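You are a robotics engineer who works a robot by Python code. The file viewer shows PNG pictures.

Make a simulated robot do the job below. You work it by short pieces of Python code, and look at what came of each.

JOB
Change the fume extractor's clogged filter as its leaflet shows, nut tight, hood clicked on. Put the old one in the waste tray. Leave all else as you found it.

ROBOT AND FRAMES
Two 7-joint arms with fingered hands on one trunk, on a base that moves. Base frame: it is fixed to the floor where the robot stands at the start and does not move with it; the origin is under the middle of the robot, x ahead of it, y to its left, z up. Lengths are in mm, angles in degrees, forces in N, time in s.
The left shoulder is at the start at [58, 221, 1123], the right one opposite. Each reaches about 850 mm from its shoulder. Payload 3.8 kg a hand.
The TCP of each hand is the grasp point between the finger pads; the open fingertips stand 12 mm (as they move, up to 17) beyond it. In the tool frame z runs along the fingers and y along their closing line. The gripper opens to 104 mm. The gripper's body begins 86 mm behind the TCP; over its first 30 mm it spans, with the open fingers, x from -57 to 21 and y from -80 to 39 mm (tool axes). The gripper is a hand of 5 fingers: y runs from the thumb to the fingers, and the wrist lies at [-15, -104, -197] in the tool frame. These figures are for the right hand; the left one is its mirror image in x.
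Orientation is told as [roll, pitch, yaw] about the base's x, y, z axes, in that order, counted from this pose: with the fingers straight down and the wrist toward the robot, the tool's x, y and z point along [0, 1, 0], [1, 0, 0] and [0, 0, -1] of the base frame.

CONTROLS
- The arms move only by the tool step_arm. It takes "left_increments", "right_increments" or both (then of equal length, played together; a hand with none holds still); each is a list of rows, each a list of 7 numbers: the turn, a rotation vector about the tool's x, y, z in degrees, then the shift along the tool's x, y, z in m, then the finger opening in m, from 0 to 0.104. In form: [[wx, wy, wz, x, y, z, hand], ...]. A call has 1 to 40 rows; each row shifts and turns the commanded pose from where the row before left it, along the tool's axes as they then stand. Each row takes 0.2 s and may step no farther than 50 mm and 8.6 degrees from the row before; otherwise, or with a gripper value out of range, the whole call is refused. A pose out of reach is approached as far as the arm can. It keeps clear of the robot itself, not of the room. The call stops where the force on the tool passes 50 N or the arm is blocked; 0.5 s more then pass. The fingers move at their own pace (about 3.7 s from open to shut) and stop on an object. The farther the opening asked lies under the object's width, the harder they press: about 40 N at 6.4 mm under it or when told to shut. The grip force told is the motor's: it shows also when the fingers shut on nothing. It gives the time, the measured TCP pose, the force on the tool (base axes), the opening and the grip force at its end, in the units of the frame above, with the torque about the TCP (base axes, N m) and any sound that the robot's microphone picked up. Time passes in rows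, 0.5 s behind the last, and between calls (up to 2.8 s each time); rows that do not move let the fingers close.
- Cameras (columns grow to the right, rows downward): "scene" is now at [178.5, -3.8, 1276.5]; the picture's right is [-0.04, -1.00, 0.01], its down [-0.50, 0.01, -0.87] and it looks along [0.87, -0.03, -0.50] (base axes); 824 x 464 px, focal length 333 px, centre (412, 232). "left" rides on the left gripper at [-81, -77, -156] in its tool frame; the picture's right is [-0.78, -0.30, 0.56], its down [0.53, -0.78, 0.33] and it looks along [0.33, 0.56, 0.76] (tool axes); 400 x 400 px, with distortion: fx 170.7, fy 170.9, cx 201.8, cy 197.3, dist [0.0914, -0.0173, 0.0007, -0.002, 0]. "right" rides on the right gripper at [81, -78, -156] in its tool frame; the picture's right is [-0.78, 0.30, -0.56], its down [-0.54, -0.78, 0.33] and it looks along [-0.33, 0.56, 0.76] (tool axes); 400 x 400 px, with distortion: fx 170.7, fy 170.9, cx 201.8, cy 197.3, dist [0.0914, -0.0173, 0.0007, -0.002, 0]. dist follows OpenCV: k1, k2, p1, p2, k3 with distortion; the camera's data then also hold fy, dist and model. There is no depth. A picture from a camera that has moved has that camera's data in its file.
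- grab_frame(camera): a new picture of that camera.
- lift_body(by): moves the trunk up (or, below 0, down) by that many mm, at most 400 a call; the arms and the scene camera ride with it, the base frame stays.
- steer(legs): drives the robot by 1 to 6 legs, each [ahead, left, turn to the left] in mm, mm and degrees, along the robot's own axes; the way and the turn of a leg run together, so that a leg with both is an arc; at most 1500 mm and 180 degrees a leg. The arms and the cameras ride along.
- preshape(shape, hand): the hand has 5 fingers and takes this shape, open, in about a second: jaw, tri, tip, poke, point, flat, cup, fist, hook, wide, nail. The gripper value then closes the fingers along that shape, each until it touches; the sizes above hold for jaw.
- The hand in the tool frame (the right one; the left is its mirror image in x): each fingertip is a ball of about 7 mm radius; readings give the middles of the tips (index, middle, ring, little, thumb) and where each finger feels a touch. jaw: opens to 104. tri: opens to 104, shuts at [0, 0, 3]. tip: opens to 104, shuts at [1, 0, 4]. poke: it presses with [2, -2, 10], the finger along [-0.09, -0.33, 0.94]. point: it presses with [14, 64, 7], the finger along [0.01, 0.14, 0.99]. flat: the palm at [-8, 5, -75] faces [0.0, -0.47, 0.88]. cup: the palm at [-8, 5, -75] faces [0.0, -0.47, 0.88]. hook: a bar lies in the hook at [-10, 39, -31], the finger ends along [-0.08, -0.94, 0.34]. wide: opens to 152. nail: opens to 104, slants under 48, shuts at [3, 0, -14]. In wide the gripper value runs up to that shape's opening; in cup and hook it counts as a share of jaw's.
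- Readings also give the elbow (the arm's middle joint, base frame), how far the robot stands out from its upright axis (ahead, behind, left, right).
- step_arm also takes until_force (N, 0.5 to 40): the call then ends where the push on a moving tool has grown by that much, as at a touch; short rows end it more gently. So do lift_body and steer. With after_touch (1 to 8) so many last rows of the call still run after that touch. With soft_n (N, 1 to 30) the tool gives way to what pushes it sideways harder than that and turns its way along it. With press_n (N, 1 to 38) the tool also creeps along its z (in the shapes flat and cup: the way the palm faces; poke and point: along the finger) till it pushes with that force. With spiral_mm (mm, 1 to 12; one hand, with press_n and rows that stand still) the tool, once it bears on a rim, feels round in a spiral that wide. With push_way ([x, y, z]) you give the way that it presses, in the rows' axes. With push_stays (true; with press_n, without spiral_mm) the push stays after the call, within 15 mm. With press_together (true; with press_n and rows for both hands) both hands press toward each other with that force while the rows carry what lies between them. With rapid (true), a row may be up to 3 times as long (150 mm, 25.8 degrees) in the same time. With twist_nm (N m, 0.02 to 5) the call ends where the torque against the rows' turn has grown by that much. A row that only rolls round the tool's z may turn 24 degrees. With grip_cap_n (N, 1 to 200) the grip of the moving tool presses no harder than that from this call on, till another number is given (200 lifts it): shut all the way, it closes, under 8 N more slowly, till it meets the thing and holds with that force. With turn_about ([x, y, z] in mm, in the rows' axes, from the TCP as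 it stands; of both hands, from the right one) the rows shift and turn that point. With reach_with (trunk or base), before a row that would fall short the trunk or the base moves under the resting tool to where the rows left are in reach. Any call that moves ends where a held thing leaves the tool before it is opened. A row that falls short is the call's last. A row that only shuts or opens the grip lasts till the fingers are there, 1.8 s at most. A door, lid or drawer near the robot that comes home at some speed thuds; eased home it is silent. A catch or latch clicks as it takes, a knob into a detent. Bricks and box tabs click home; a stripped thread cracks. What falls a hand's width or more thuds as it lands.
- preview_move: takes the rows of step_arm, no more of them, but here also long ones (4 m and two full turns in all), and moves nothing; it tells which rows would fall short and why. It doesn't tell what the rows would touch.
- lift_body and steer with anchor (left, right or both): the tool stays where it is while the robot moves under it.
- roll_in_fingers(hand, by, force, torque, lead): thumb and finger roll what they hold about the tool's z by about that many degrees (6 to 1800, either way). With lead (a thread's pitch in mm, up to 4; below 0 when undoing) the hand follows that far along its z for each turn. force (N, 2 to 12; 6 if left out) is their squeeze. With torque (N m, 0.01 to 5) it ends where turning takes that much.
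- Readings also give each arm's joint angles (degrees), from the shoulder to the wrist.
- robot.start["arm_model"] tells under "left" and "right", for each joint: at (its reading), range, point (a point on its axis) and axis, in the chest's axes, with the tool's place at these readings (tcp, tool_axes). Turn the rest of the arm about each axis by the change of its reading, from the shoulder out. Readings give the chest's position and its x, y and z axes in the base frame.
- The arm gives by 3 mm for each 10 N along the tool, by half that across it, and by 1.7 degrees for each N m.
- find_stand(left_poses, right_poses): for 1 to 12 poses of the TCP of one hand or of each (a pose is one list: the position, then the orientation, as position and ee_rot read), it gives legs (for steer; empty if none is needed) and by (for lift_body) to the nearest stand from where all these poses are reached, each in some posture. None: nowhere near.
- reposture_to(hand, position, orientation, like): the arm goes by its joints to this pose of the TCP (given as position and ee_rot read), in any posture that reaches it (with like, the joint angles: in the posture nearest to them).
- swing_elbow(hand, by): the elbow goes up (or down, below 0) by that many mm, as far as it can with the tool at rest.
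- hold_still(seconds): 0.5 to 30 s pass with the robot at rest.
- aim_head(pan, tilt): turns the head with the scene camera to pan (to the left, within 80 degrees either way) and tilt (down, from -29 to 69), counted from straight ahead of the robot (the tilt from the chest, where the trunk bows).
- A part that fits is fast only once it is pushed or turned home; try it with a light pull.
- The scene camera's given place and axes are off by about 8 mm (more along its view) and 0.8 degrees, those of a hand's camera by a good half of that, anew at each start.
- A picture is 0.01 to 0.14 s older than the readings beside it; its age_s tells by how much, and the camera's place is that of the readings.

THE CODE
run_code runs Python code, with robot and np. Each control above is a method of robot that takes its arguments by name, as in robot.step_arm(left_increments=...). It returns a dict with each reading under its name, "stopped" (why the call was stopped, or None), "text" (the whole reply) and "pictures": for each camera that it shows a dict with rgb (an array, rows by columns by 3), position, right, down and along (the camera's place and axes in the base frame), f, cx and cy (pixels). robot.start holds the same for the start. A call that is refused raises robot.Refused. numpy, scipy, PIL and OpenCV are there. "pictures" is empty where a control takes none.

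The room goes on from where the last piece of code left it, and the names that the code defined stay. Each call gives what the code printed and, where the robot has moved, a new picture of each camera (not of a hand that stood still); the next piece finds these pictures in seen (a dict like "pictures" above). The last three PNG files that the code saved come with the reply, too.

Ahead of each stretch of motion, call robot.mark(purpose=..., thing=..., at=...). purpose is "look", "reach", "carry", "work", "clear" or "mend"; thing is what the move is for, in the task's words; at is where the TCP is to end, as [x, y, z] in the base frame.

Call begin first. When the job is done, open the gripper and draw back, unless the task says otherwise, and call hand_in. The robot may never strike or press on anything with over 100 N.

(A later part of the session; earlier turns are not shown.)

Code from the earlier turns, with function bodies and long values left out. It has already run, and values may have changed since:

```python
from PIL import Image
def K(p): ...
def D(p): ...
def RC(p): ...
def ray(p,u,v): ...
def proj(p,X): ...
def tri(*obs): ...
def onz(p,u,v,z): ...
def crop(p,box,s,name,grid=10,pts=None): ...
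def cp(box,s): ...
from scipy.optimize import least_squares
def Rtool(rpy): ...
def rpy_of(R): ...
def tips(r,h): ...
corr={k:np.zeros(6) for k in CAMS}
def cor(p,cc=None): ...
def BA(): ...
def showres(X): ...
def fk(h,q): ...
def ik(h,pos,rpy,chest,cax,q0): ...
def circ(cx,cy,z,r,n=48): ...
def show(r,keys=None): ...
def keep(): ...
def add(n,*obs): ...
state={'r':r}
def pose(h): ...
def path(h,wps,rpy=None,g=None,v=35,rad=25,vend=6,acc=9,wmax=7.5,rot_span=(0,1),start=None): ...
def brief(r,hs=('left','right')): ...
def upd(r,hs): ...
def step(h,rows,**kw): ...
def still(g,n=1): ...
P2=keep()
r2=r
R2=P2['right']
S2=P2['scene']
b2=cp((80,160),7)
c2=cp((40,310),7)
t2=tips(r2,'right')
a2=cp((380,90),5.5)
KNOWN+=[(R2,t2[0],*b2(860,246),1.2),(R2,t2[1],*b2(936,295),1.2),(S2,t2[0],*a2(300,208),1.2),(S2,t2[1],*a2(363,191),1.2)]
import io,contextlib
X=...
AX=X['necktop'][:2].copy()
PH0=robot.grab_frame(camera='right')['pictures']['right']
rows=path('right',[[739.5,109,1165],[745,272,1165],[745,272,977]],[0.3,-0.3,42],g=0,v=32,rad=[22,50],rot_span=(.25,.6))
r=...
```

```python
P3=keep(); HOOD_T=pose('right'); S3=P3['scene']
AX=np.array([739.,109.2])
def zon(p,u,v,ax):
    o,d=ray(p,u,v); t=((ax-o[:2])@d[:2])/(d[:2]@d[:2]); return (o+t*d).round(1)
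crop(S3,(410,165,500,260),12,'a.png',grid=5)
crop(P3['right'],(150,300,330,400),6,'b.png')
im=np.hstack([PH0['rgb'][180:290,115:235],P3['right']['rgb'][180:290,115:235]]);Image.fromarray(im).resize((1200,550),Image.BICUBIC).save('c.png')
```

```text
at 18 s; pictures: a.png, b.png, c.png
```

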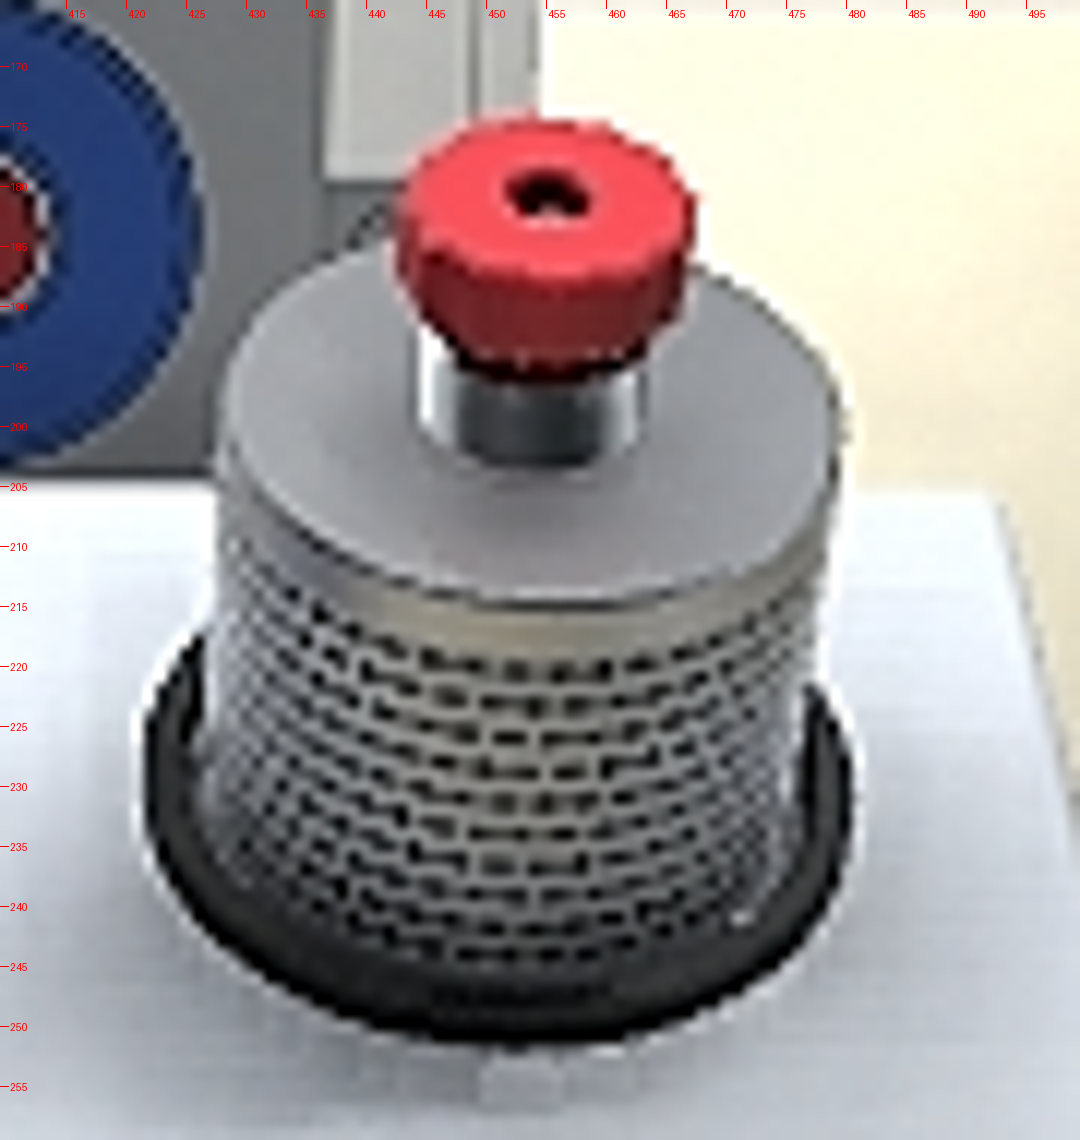

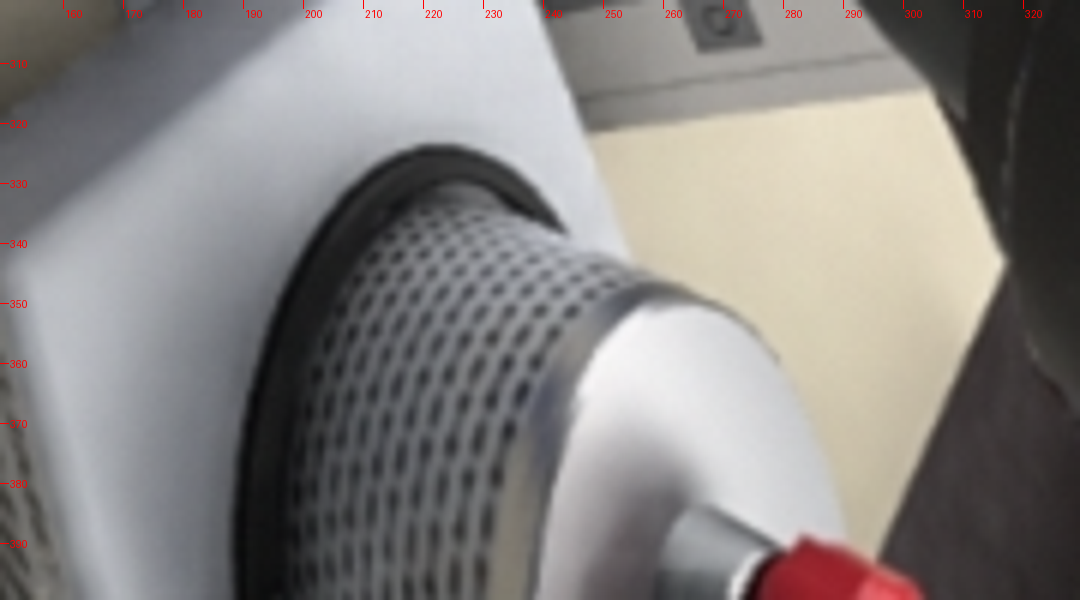

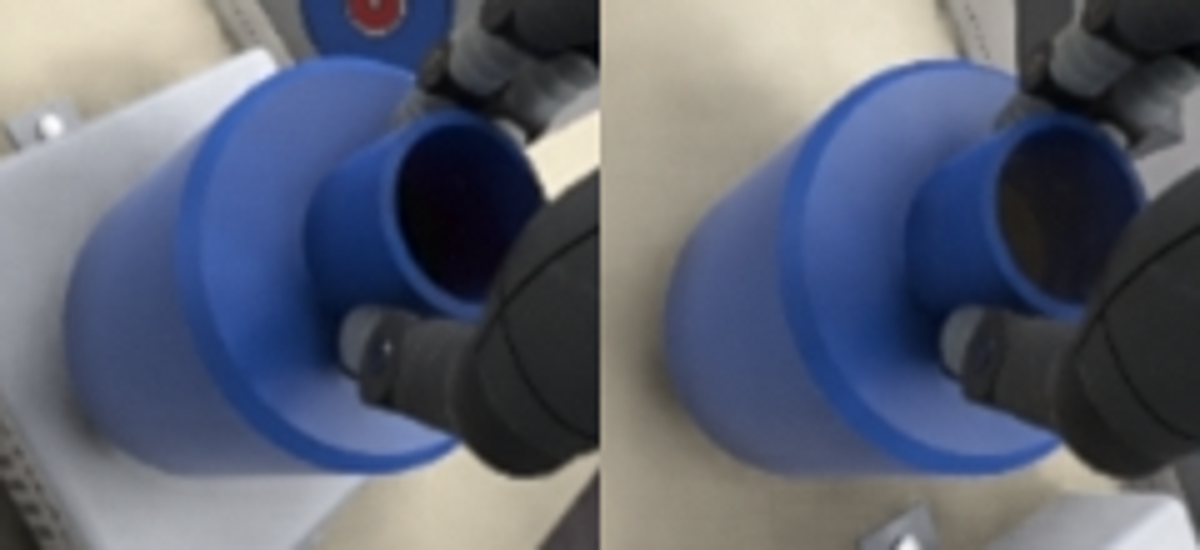

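```python
a3=cp((410,165),12); S3c=cor(S3)
def fitc(p,pix,ax,z0=970,r0=20):
    f=lambda x:[np.linalg.norm(onz(p,u,v,x[0])[:2]-ax)-x[1] for u,v in pix]
    o=least_squares(f,[z0,r0]);return o.x.round(1),np.round(o.fun,1)
print('nut hole',zon(S3c,*a3(546,195),AX))
print('nut top',fitc(S3c,[a3(*q) for q in[(398,200),(696,205),(546,116),(546,280)]],AX,1000,16))
print('nut bottom',fitc(S3c,[a3(*q) for q in[(398,270),(688,285),(546,362)]],AX,990,16))
print('boss bottom',fitc(S3c,[a3(*q) for q in[(417,400),(648,410),(533,468)]],AX,975,12))
print('cage top',fitc(S3c,[a3(*q) for q in[(222,410),(845,430),(535,604),(330,255),(740,280)]],AX,975,36))
print('ring top',fitc(S3c,[a3(*q) for q in[(142,770),(853,790),(520,1020),(200,635)]],AX,915,45))
print('ring bot',fitc(S3c,[a3(*q) for q in[(142,790),(853,810),(520,1048)]],AX,905,45))
M=np.vstack([circ(*AX,1003,16.5),circ(*AX,991,16.5),circ(*AX,973.5,13.5),circ(*AX,973.5,36.5),circ(*AX,911,45),circ(*AX,907,45)])
crop(S3,(410,165,500,260),12,'a.png',grid=5,pts=proj(S3c,M))
crop(P3['right'],(150,300,330,400),6,'b.png',pts=proj(cor(P3['right']),M))
```

```text
nut hole [ 739.   109.2 1001.7]
nut top (array([1001.6,   16. ]), array([ 0.3,  0.4, -0.3, -0.4]))
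nut bottom (array([991.1,  16.1]), array([-0.5,  0.4,  0. ]))
boss bottom (array([974.2,  13.3]), array([-0.6,  0.5,  0.1]))
cage top (array([973.3,  35.6]), array([-0.6,  0.5,  0.1, -0.1,  0.1]))
ring top (array([916.2,  43.8]), array([-0.2,  0.6, -0.1, -0.3]))
ring bot (array([912.2,  44.3]), array([-0.7,  0.6,  0.1]))
at 18 s; pictures: a.png, b.png
```

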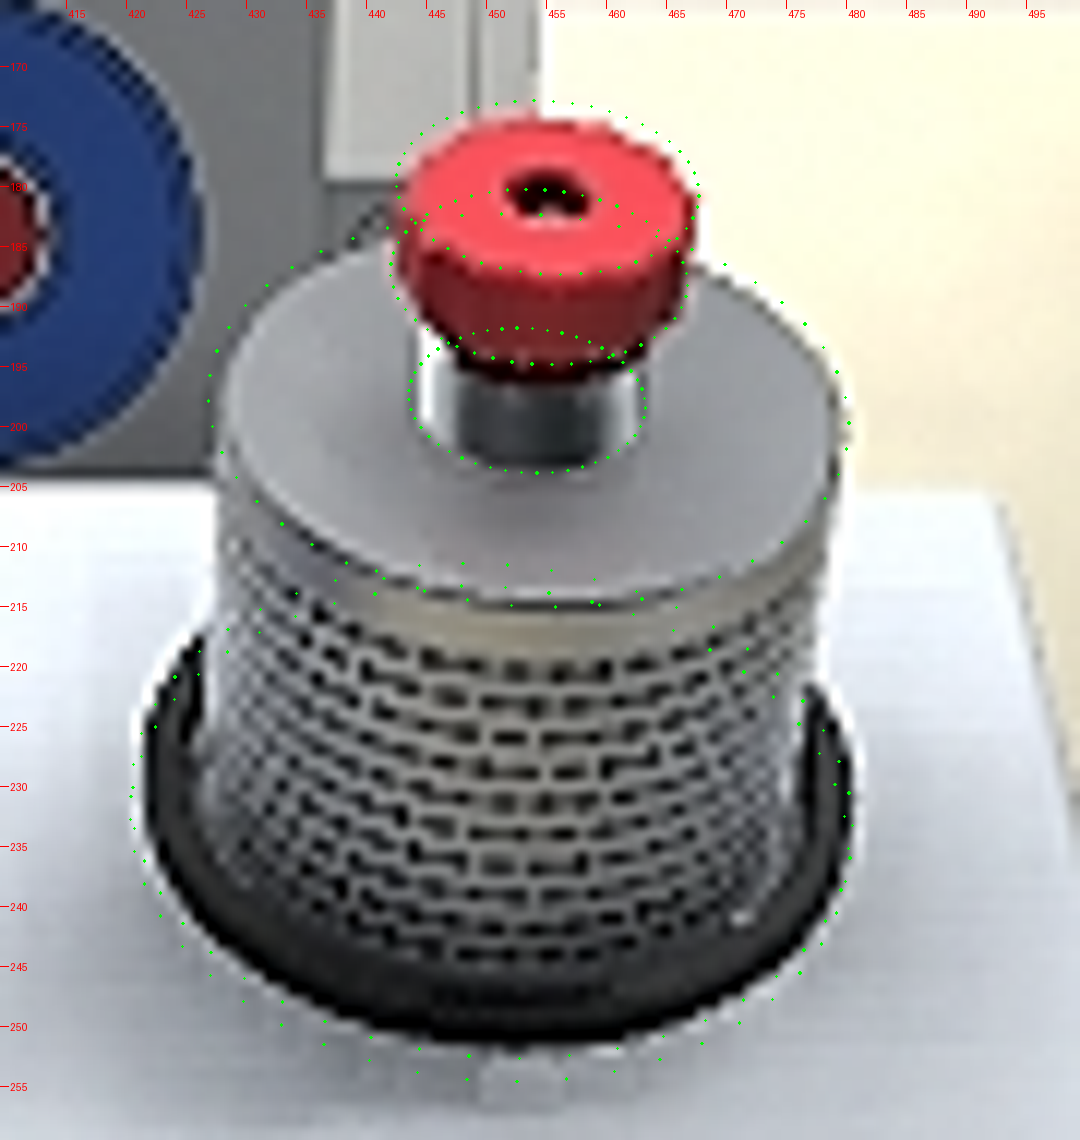

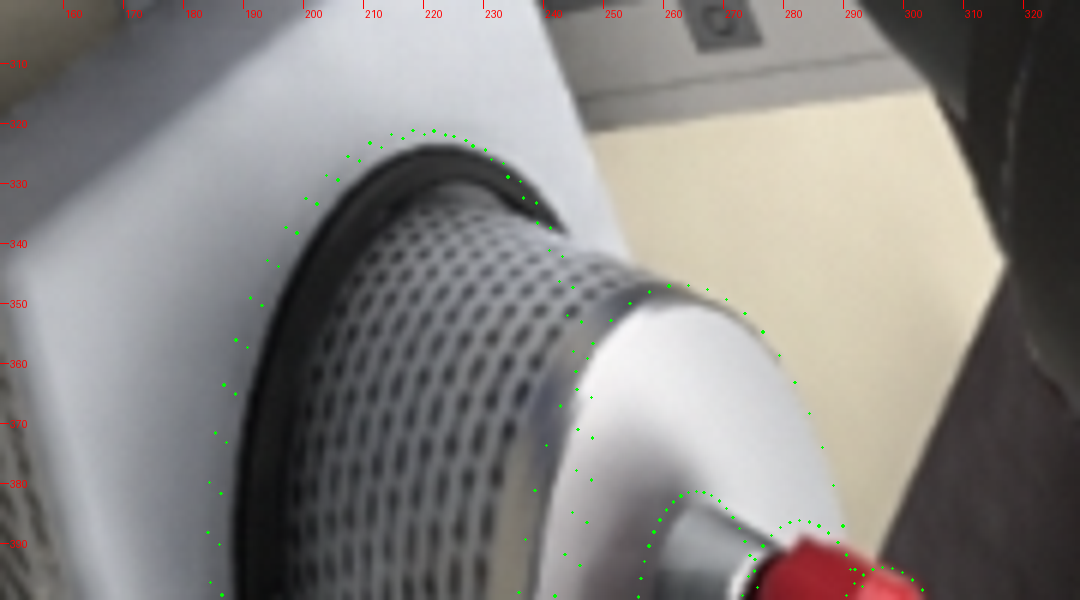

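```python
robot.mark(purpose="clear",thing="hood",at=[744.5,273,1020])
r=step('right',still(60))
robot.mark(purpose="reach",thing="nut",at=[739,109,1000])
r=step('right',path('right',[[744.5,273,1045],[*AX,1045],[*AX,1032]],[0,0,25],g=104,v=32,rad=[25,20],rot_span=(.2,.9)))
r=upd(robot.preshape(shape='tip',hand='right'),('right',))
```

```text
t 19.4 stopped: None
   right_position: [744.4, 273.1, 968.3]
   right_ee_rot: [0.0, 0.0, 42.2]
   right_wrist_force: [0.5, 0.8, 0.2]
   right_mean force: [-0.13, -0.06, -0.18]
   right_wrist_torque: [0.0, 0.01, 0.0]
   right_grip_width: 60.8
   right_grasp_force: 0.0
   right_shape: tri
   right_fingertips: [[9.0, 37.5, 4.0], [-8.6, 37.0, 3.7], [-25.2, -7.0, -56.5], [-35.4, -8.7, -62.1], [-0.3, -38.3, 3.2]]
   right_joint angles: [95.3, 13.1, -78.2, 85.6, -113.6, 68.2, -148.4]
   right_elbow: [545.4, -106.1, 1109.2]
   right joints allow a turn about the tool's z of: [100.0, -10.0]
t 22.2 stopped: None
   right_position: [737.9, 109.6, 1028.8]
   right_ee_rot: [0.1, -0.3, 25.1]
   right_wrist_force: [-0.2, 0.9, -0.4]
   right_wrist_torque: [0.0, -0.03, -0.02]
   right_grip_width: 96.8
   right_grasp_force: 0.1
   right_shape: tri
   right_fingertips: [[9.6, 54.0, 3.5], [-8.0, 58.9, 3.5], [-24.7, -7.6, -55.9], [-35.4, -8.7, -62.1], [0.2, -59.5, 1.5]]
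   right_joint angles: [99.2, 38.7, -72.5, 105.6, -110.2, 78.4, -138.5]
   right_elbow: [500.3, -229.5, 1131.9]
   right joints allow a turn about the tool's z of: [140.0, -20.0]
t 23.2 stopped: None
   right_position: [737.9, 109.6, 1028.9]
   right_ee_rot: [0.1, -0.2, 25.1]
   right_wrist_force: [-0.2, 0.5, 0.2]
   right_wrist_torque: [0.02, 0.02, 0.0]
   right_grip_width: 95.2
   right_grasp_force: 0.1
   right_shape: tip
   right_fingertips: [[-0.6, 55.2, 3.3], [-8.4, -2.7, -42.5], [-24.7, -7.6, -55.9], [-35.4, -8.7, -62.1], [0.2, -59.5, 1.5]]
   right_joint angles: [99.2, 38.7, -72.5, 105.5, -110.2, 78.5, -138.5]
   right_elbow: [500.3, -229.5, 1131.9]
at 23 s; pictures: scene, right
```

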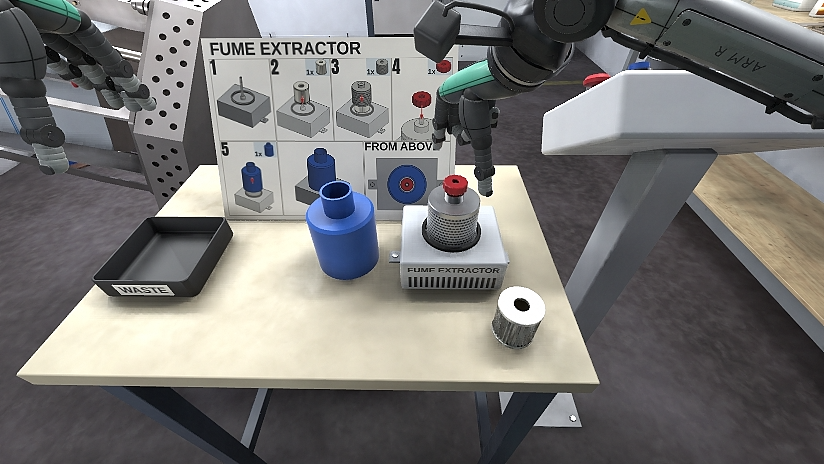

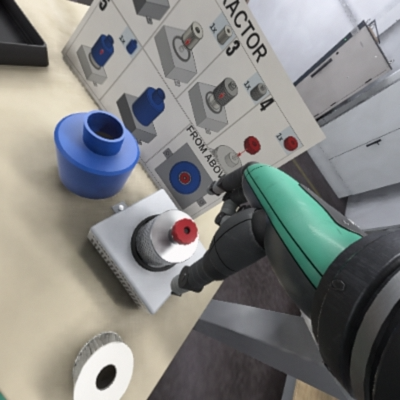

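```python
P4=keep(); r4=r
M=np.vstack([circ(*AX,1001.6,16,24),circ(*AX,991,16,24),circ(*AX,973.3,35.6),circ(*AX,916,43.8),[[*AX,1001.6]],tips(r,'right')])
crop(P4['scene'],(410,125,510,260),8,'a.png',grid=5,pts=proj(cor(P4['scene']),M))
crop(P4['right'],(120,175,235,300),9,'b.png',pts=proj(cor(P4['right']),M))
```

```text
at 23 s; pictures: a.png, b.png
```

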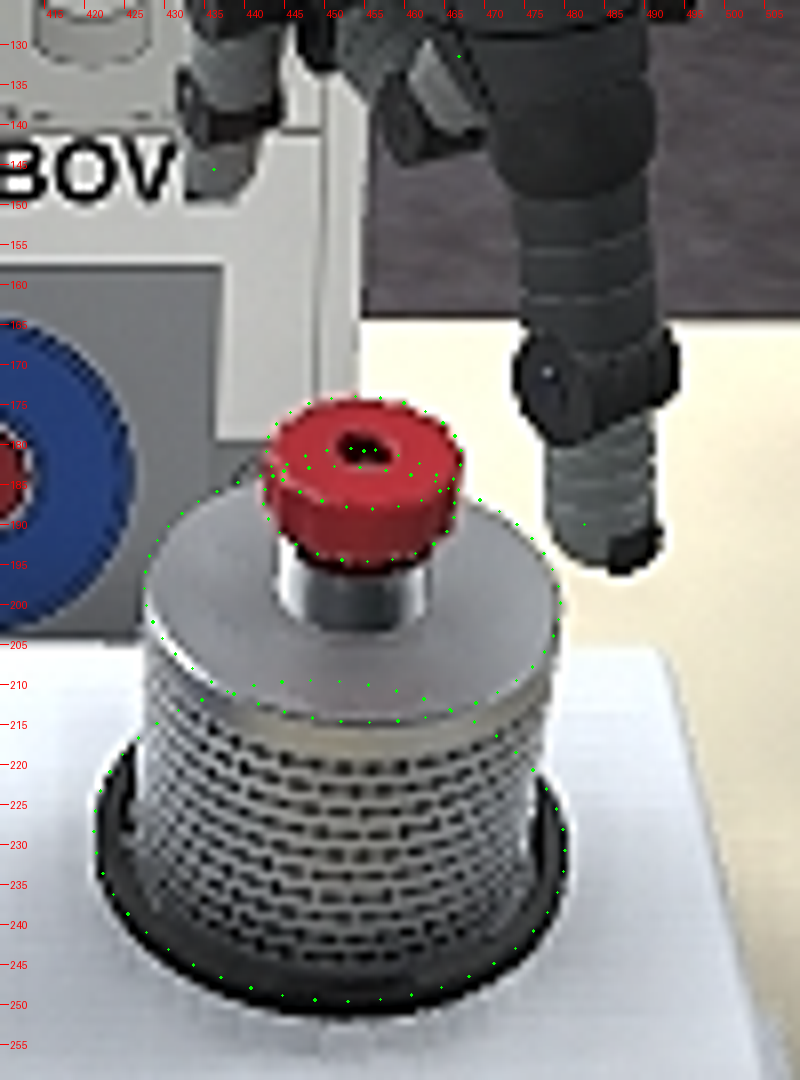

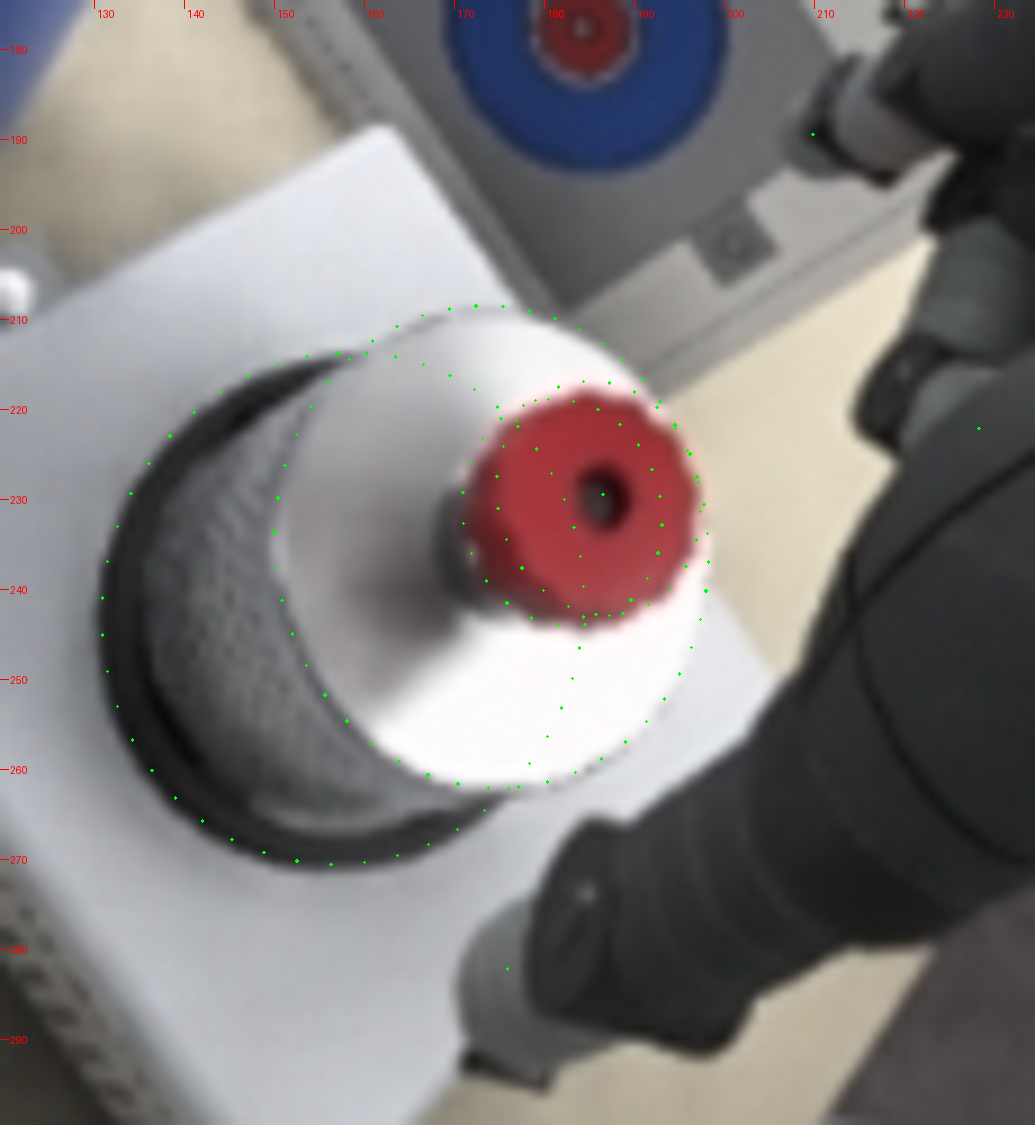

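```python
b4=cp((120,175),9);a4=cp((410,125),8)
print(tri((cor(P4['right']),*b4(604,498)),(cor(P4['scene']),*a4(364,448))))
AX=np.array([738.7,108.9])
r=step('right',path('right',[[AX[0]+.2,AX[1]-.4,1000]],[0,0,25],g=42,v=4,vend=3))
p,_=pose('right')
if np.linalg.norm(p-[AX[0]+.2,AX[1]-.4,1000])<1.6:
    NUT0=pose('right')
    PN0={k:dict(robot.grab_frame(camera=k)['pictures'][k],cam=k) for k in('scene','right')}
    robot.mark(purpose="work",thing="nut",at=[739,109,1012])
    r=upd(robot.roll_in_fingers(hand='right',by=-360,force=10,lead=-1.5),('right',))
```

```text
(array([ 738.1,  109.2, 1002.9]), [0.2, 0.2])
t 27.3 stopped: None
   right_position: [738.4, 107.1, 1001.1]
   right_ee_rot: [0.1, -0.2, 25.1]
   right_wrist_force: [0.0, 0.2, 1.3]
   right_wrist_torque: [0.04, 0.0, -0.01]
   right_grip_width: 38.7
   right_grasp_force: 0.1
   right_shape: tip
   right_fingertips: [[-0.1, 27.7, 3.8], [-8.9, -4.0, -47.0], [-24.4, -7.0, -55.6], [-36.8, -8.2, -61.0], [0.3, -29.5, 3.2]]
   right_joint angles: [96.4, 39.7, -74.2, 107.1, -113.0, 75.8, -137.6]
   right_elbow: [500.3, -232.7, 1120.1]
   right joints allow a turn about the tool's z of: [150.0, -20.0]
at 27 s; pictures: scene, right
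```

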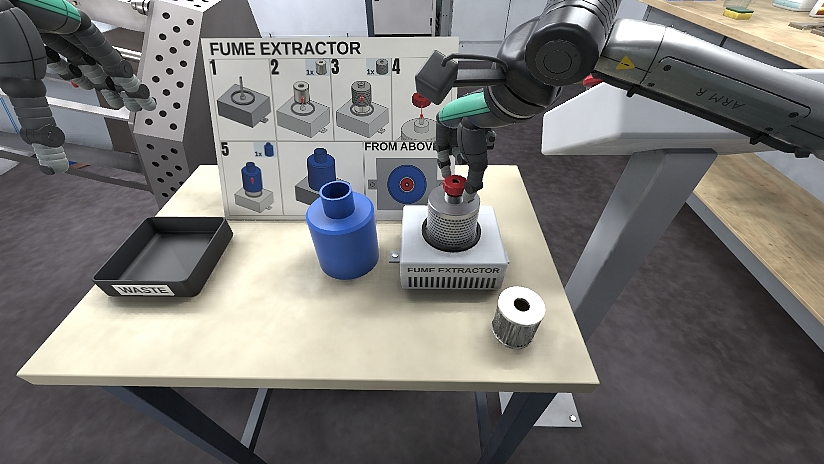

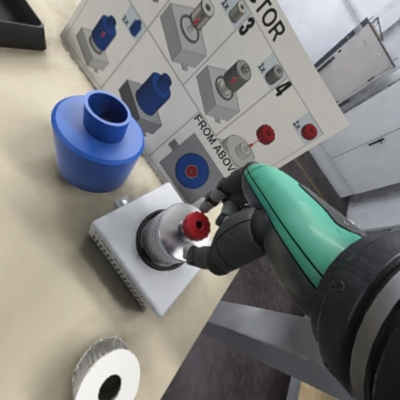

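```python
P5=keep()
def intool(h,Xw,r=None):
    r=r or state['r']; return ((np.array(Xw)-r[h+'_position'])@Rtool(r[h+'_ee_rot'])).round(1)
M=np.vstack([circ(*AX,1002,16,24),[[*AX,1002]],tips(r,'right')])
crop(P5['scene'],(425,150,495,220),12,'a.png',grid=5,pts=proj(cor(P5['scene']),M))
crop(P5['right'],(165,190,235,270),12,'b.png',grid=5,pts=proj(cor(P5['right']),M))
```

```text
at 27 s; pictures: a.png, b.png
```

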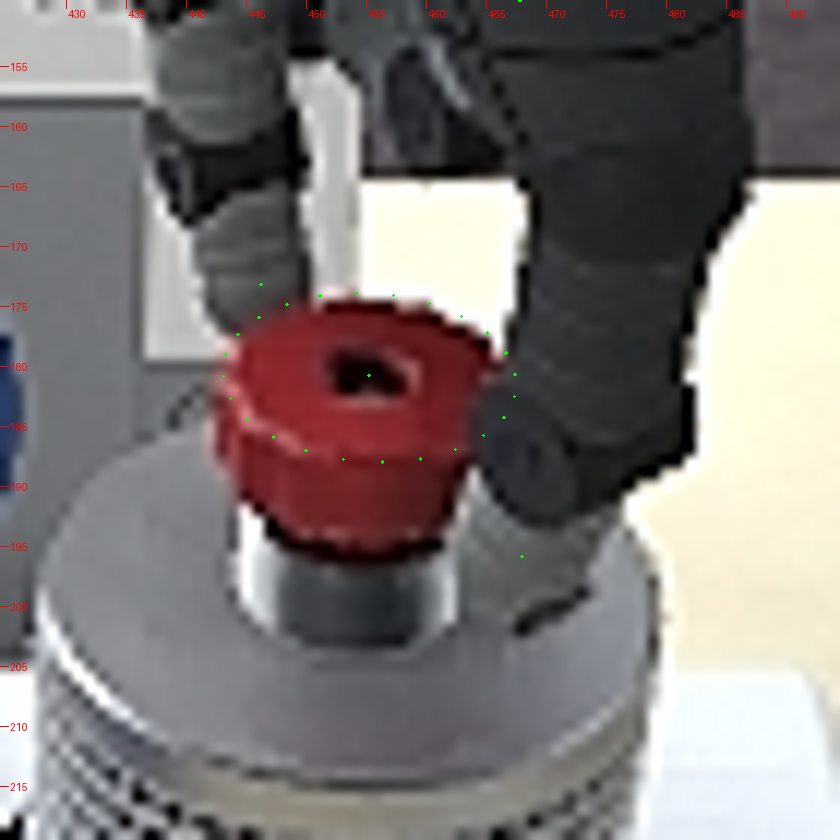

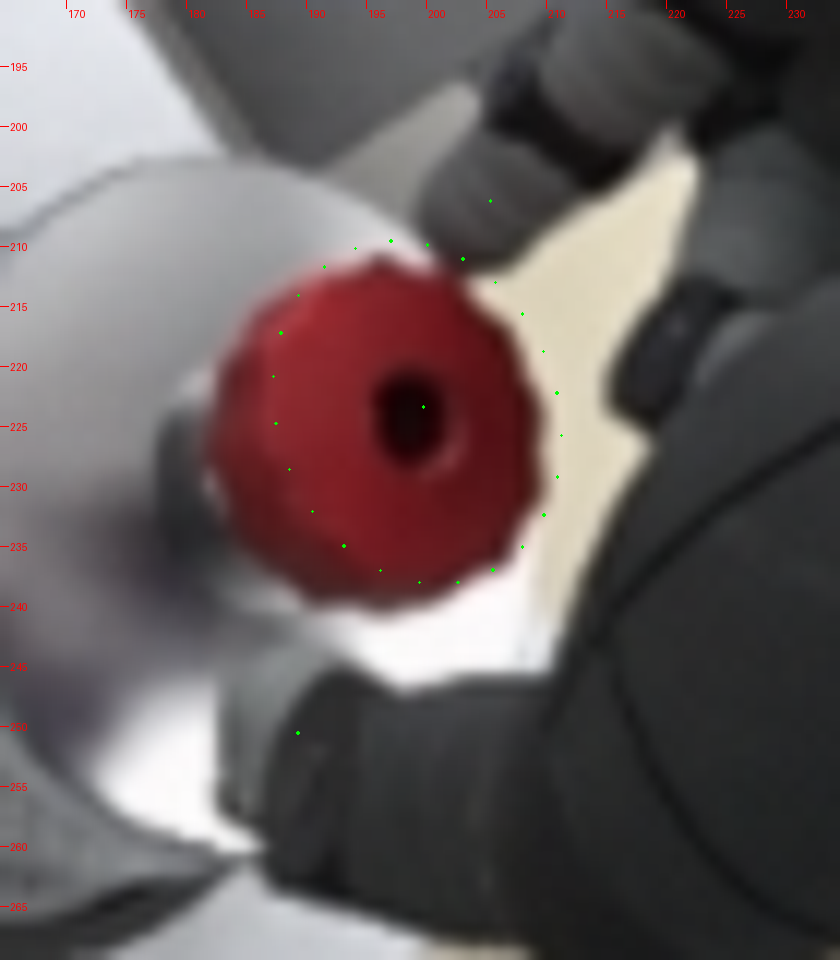

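```python
print(intool('right',onz(cor(P5['right']),198.8,224.5,1002)))
r=step('right',[[0,0,0,0.0018,0,0.0005,0.036]])
NUT0=pose('right')
def pics(*cs): return {k:dict(robot.grab_frame(camera=k)['pictures'][k],cam=k) for k in cs}
PN0=pics('scene','right')
robot.mark(purpose="work",thing="nut",at=[738,109,1012])
r=upd(robot.roll_in_fingers(hand='right',by=-360,force=10,lead=-1.5),('right',))
PN1=pics('scene','right')
def side(ps,box,s,name):
    ims=[]
    for p in ps:
        crop(p,box,s,'tmp.jpg',grid=5); ims.append(np.array(Image.open('tmp.jpg')))
    Image.fromarray(np.hstack(ims)).save(name)
side([PN0['scene'],PN1['scene']],(430,155,485,215),11,'a.png')
side([PN0['right'],PN1['right']],(170,195,230,260),10,'b.png')
```

```text
[ 2.2 -0.7 -0.9]
t 27.9 stopped: None
   right_position: [738.5, 109.2, 1002.1]
   right_ee_rot: [0.1, -0.2, 25.1]
   right_wrist_force: [0.3, 0.0, 0.1]
   right_wrist_torque: [-0.02, -0.02, 0.01]
   right_grip_width: 34.3
   right_grasp_force: 0.0
   right_shape: tip
   right_fingertips: [[0.8, 25.2, 4.6], [-9.3, -3.0, -46.8], [-24.8, -7.9, -55.5], [-37.1, -7.7, -62.5], [-0.3, -25.1, 3.7]]
   right_joint angles: [96.4, 39.5, -74.2, 106.9, -113.1, 75.8, -137.5]
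   right_elbow: [502.4, -232.5, 1120.0]
   right joints allow a turn about the tool's z of: [150.0, -20.0]
t 70.2 stopped: None
   right_position: [739.0, 110.4, 1002.3]
   right_ee_rot: [-0.1, -0.3, 25.1]
   right_wrist_force: [0.1, 0.7, -0.3]
   right_mean force: [-0.28, 0.1, -0.25]
   right_wrist_torque: [0.04, -0.01, -0.01]
   right_grip_width: 33.3
   right_grasp_force: 0.2
   right_shape: tip
   right_fingertips: [[-0.4, 25.2, 4.1], [-8.3, -3.2, -51.5], [-24.7, -7.4, -56.9], [-36.5, -8.4, -64.1], [-0.3, -25.1, 3.7]]
   right_joint angles: [120.2, 39.8, -101.1, 106.6, -100.9, 60.6, -132.4]
   right_elbow: [484.7, -232.9, 1205.6]
   fingers rolled: -360.0
   strokes: 5
at 70 s; pictures: scene, right, a.png, b.png
```

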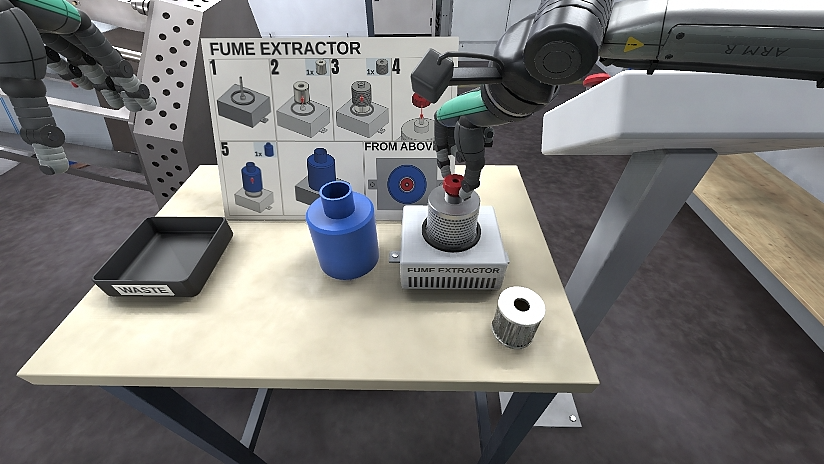

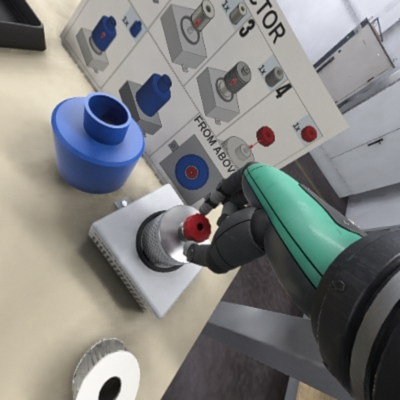

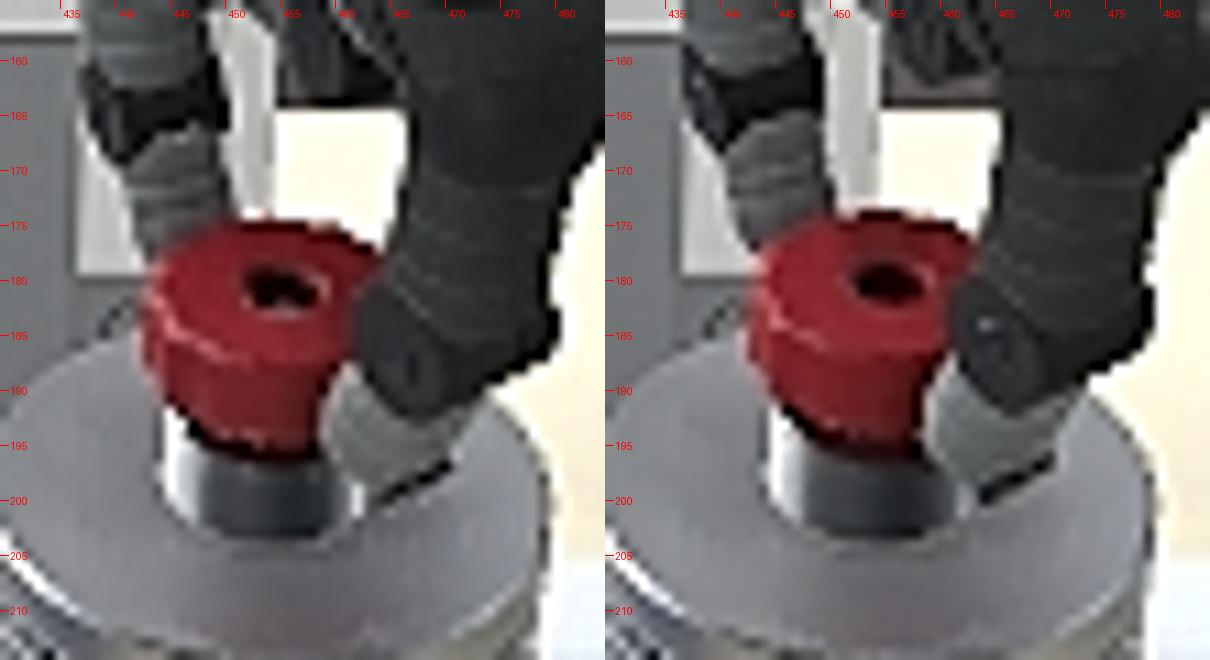

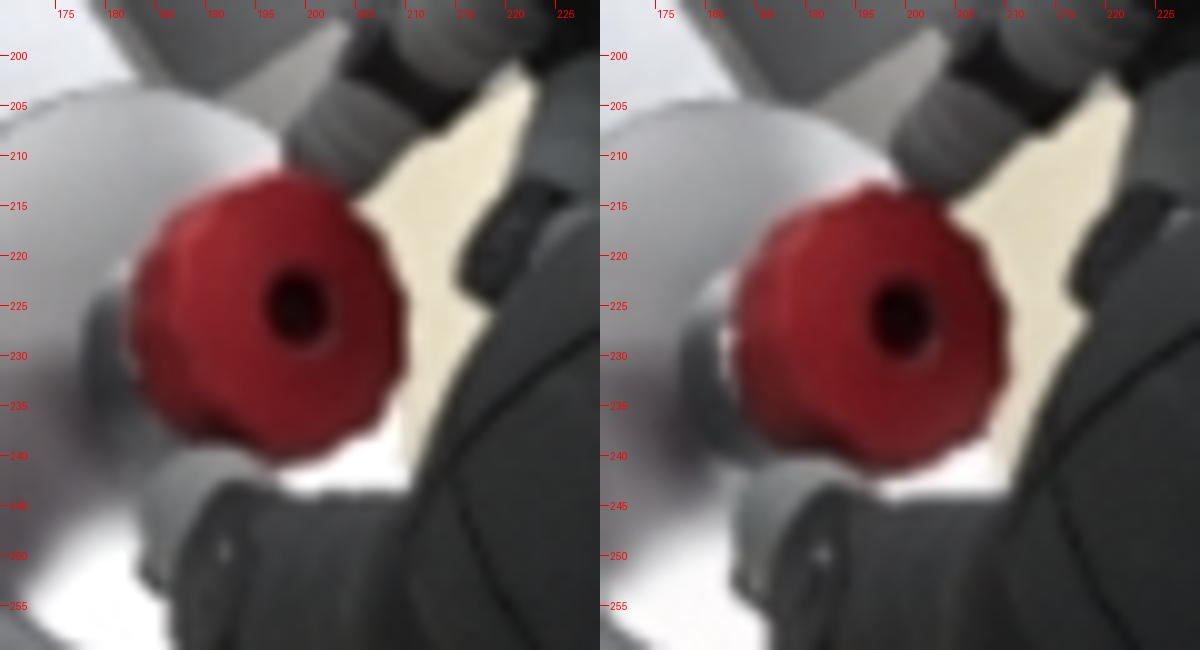

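```python
def shift(pa,pb,box,f=lambda im:im.mean(2)):
    A=f(pa['rgb'].astype(np.float32));B=f(pb['rgb'].astype(np.float32))
    from scipy.ndimage import map_coordinates,gaussian_filter
    A=gaussian_filter(A,.7);B=gaussian_filter(B,.7)
    yy,xx=np.mgrid[box[1]:box[3],box[0]:box[2]]
    g=lambda x:(map_coordinates(B,[yy+x[1],xx+x[0]],order=3)*x[2]+x[3]-A[yy,xx]).ravel()
    return least_squares(g,[0.01,0.01,1,0.01],diff_step=1e-2).x[:2].round(2)
red=lambda im:(im[...,0]-im[...,1]).astype(float)
gry=lambda im:im.mean(2).astype(float)
print('nut',shift(PN0['scene'],PN1['scene'],(449,171,461,186),gry),shift(PN0['scene'],PN1['scene'],(440,171,460,198),red),'ring',shift(PN0['scene'],PN1['scene'],(420,225,485,258),gry))
print(proj(cor(PN1['scene']),[[*AX,1002],[*AX,1003]]))
```

```text
nut [-0.3  -0.75] [-0.15 -0.66] ring [-0.01  0.01]
[[455.26485012 180.76228949]
 [455.32480533 180.13149745]]
at 70 s; pictures: none, as the robot has not moved
```

```python
r=upd(robot.roll_in_fingers(hand='right',by=-1800,force=7,lead=-1.25),('right',))
PN2=pics('scene','right')
side([PN0['scene'],PN2['scene']],(430,155,485,215),11,'a.png')
side([PN0['right'],PN2['right']],(170,195,230,260),10,'b.png')
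```

```text
t 133.1 stopped: None
   right_position: [738.3, 109.6, 1003.5]
   right_ee_rot: [-0.4, -0.1, 24.8]
   right_wrist_force: [0.4, 0.1, -0.3]
   right_mean force: [0.04, 0.23, -0.19]
   right_wrist_torque: [0.0, 0.01, 0.0]
   right_grip_width: 31.6
   right_grasp_force: 0.2
   right_shape: tip
   right_fingertips: [[0.5, 23.7, 3.7], [-9.3, -4.2, -48.4], [-25.1, -9.0, -56.9], [-36.5, -8.4, -64.1], [-0.3, -25.1, 3.7]]
   right_joint angles: [120.3, 39.7, -100.8, 106.5, -100.8, 61.2, -132.4]
   right_elbow: [486.6, -231.3, 1204.7]
   fingers rolled: -540.0
   strokes: 7
at 133 s; pictures: scene, a.png, b.png
```

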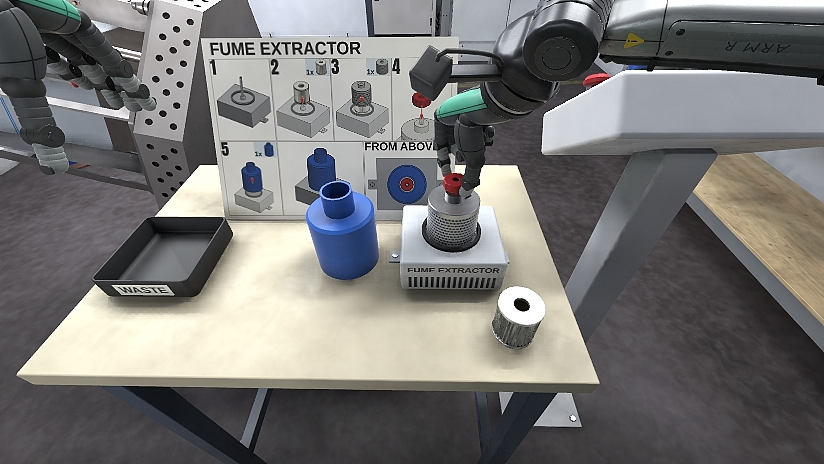

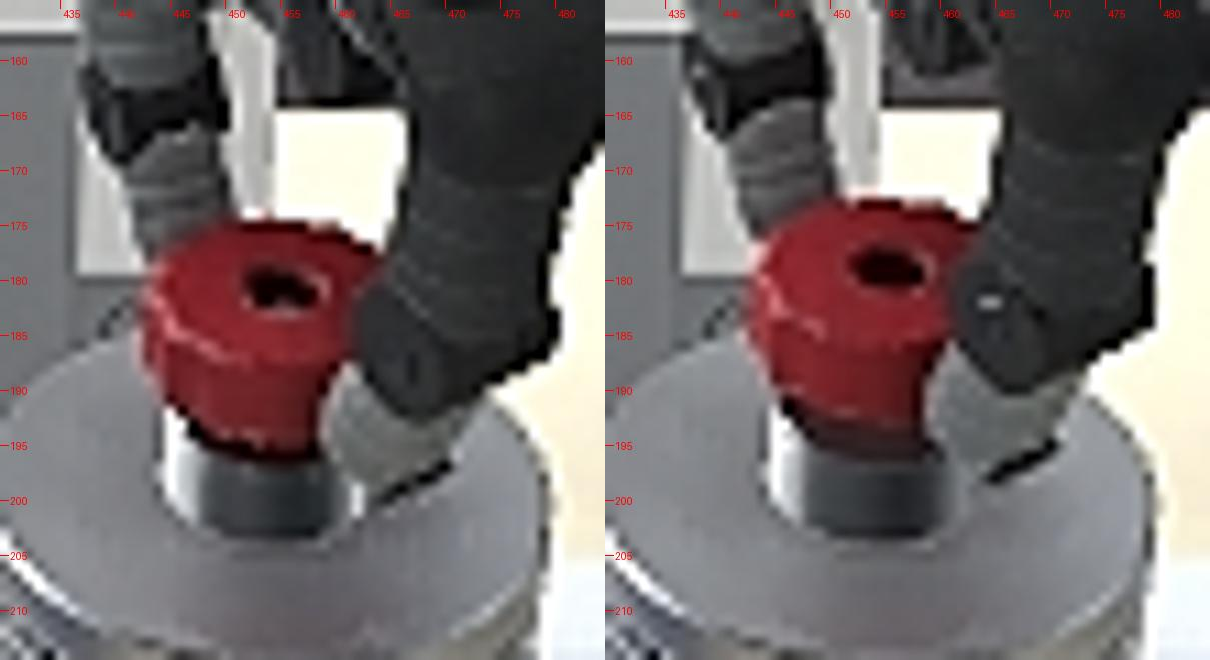

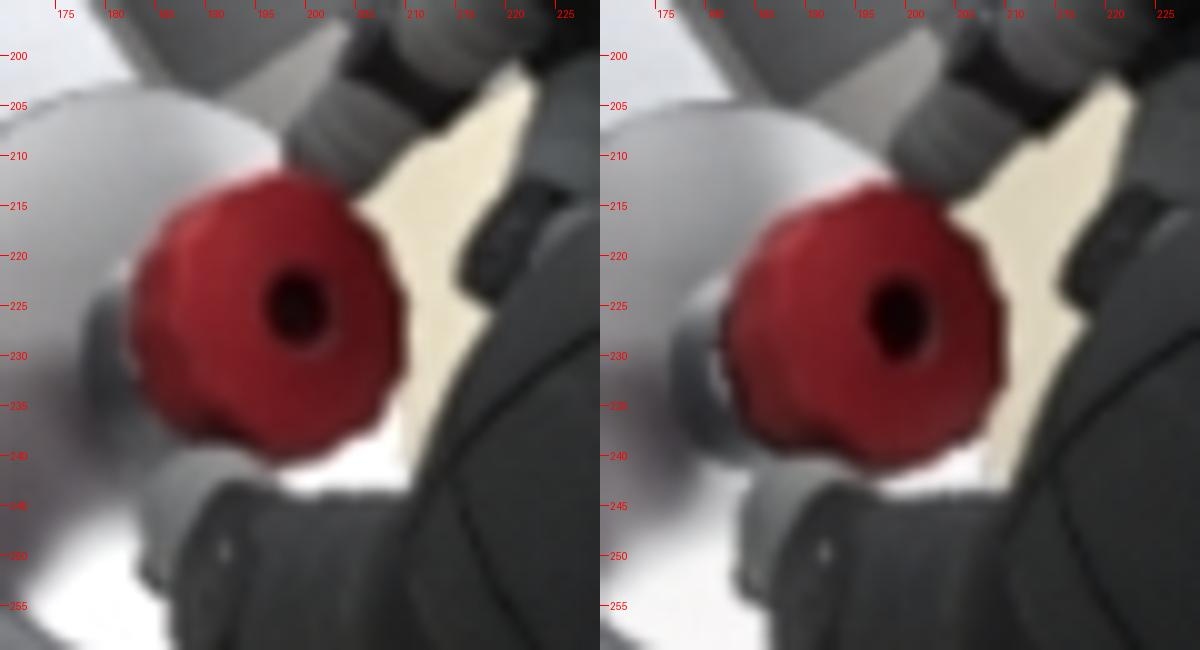

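```python
print([k for k in r if not k.startswith(('left','right'))])
r=upd(robot.roll_in_fingers(hand='right',by=-1800,force=7,lead=-1.25),('right',))
PN3=pics('scene','right')
print(shift(PN2['scene'],PN3['scene'],(440,168,460,194),red))
side([PN0['scene'],PN3['scene']],(430,155,485,215),11,'a.png')
side([PN0['right'],PN3['right']],(170,195,230,260),10,'b.png')
```

```text
['stopped', 'text', 't', 'trunk travel left (down, up)', 'robot x, y, heading', 'stands out', 'chest position', 'chest axes', 'head pan, tilt', 'fingers rolled', 'strokes', 'pictures']
t 165.2 stopped: it has come off its thread and is still held
   right_position: [739.9, 109.5, 1009.1]
   right_ee_rot: [-0.4, -0.1, 24.9]
   right_wrist_force: [-0.3, -0.4, -1.1]
   right_wrist_torque: [-0.01, 0.04, 0.02]
   right_grip_width: 30.1
   right_grasp_force: 7.1
   right_shape: tip
   right_fingertips: [[0.2, 20.8, 4.5], [-7.6, -1.9, -59.6], [-24.7, -3.6, -64.7], [-37.1, -6.8, -70.1], [0.4, -19.8, 2.3]]
   right_touch: [[2.0, 16.7, 3.1], -, -, -, [-1.1, -15.6, 2.7]]
   right_joint angles: [123.3, 39.3, -103.5, 106.2, -98.6, 59.7, -132.6]
   right_elbow: [485.3, -232.2, 1215.2]
   fingers rolled: -300.0
   strokes: 4
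   stopped: it has come off its thread and is still held
[-0.51 -4.18]
at 165 s; pictures: scene, right, a.png, b.png
```

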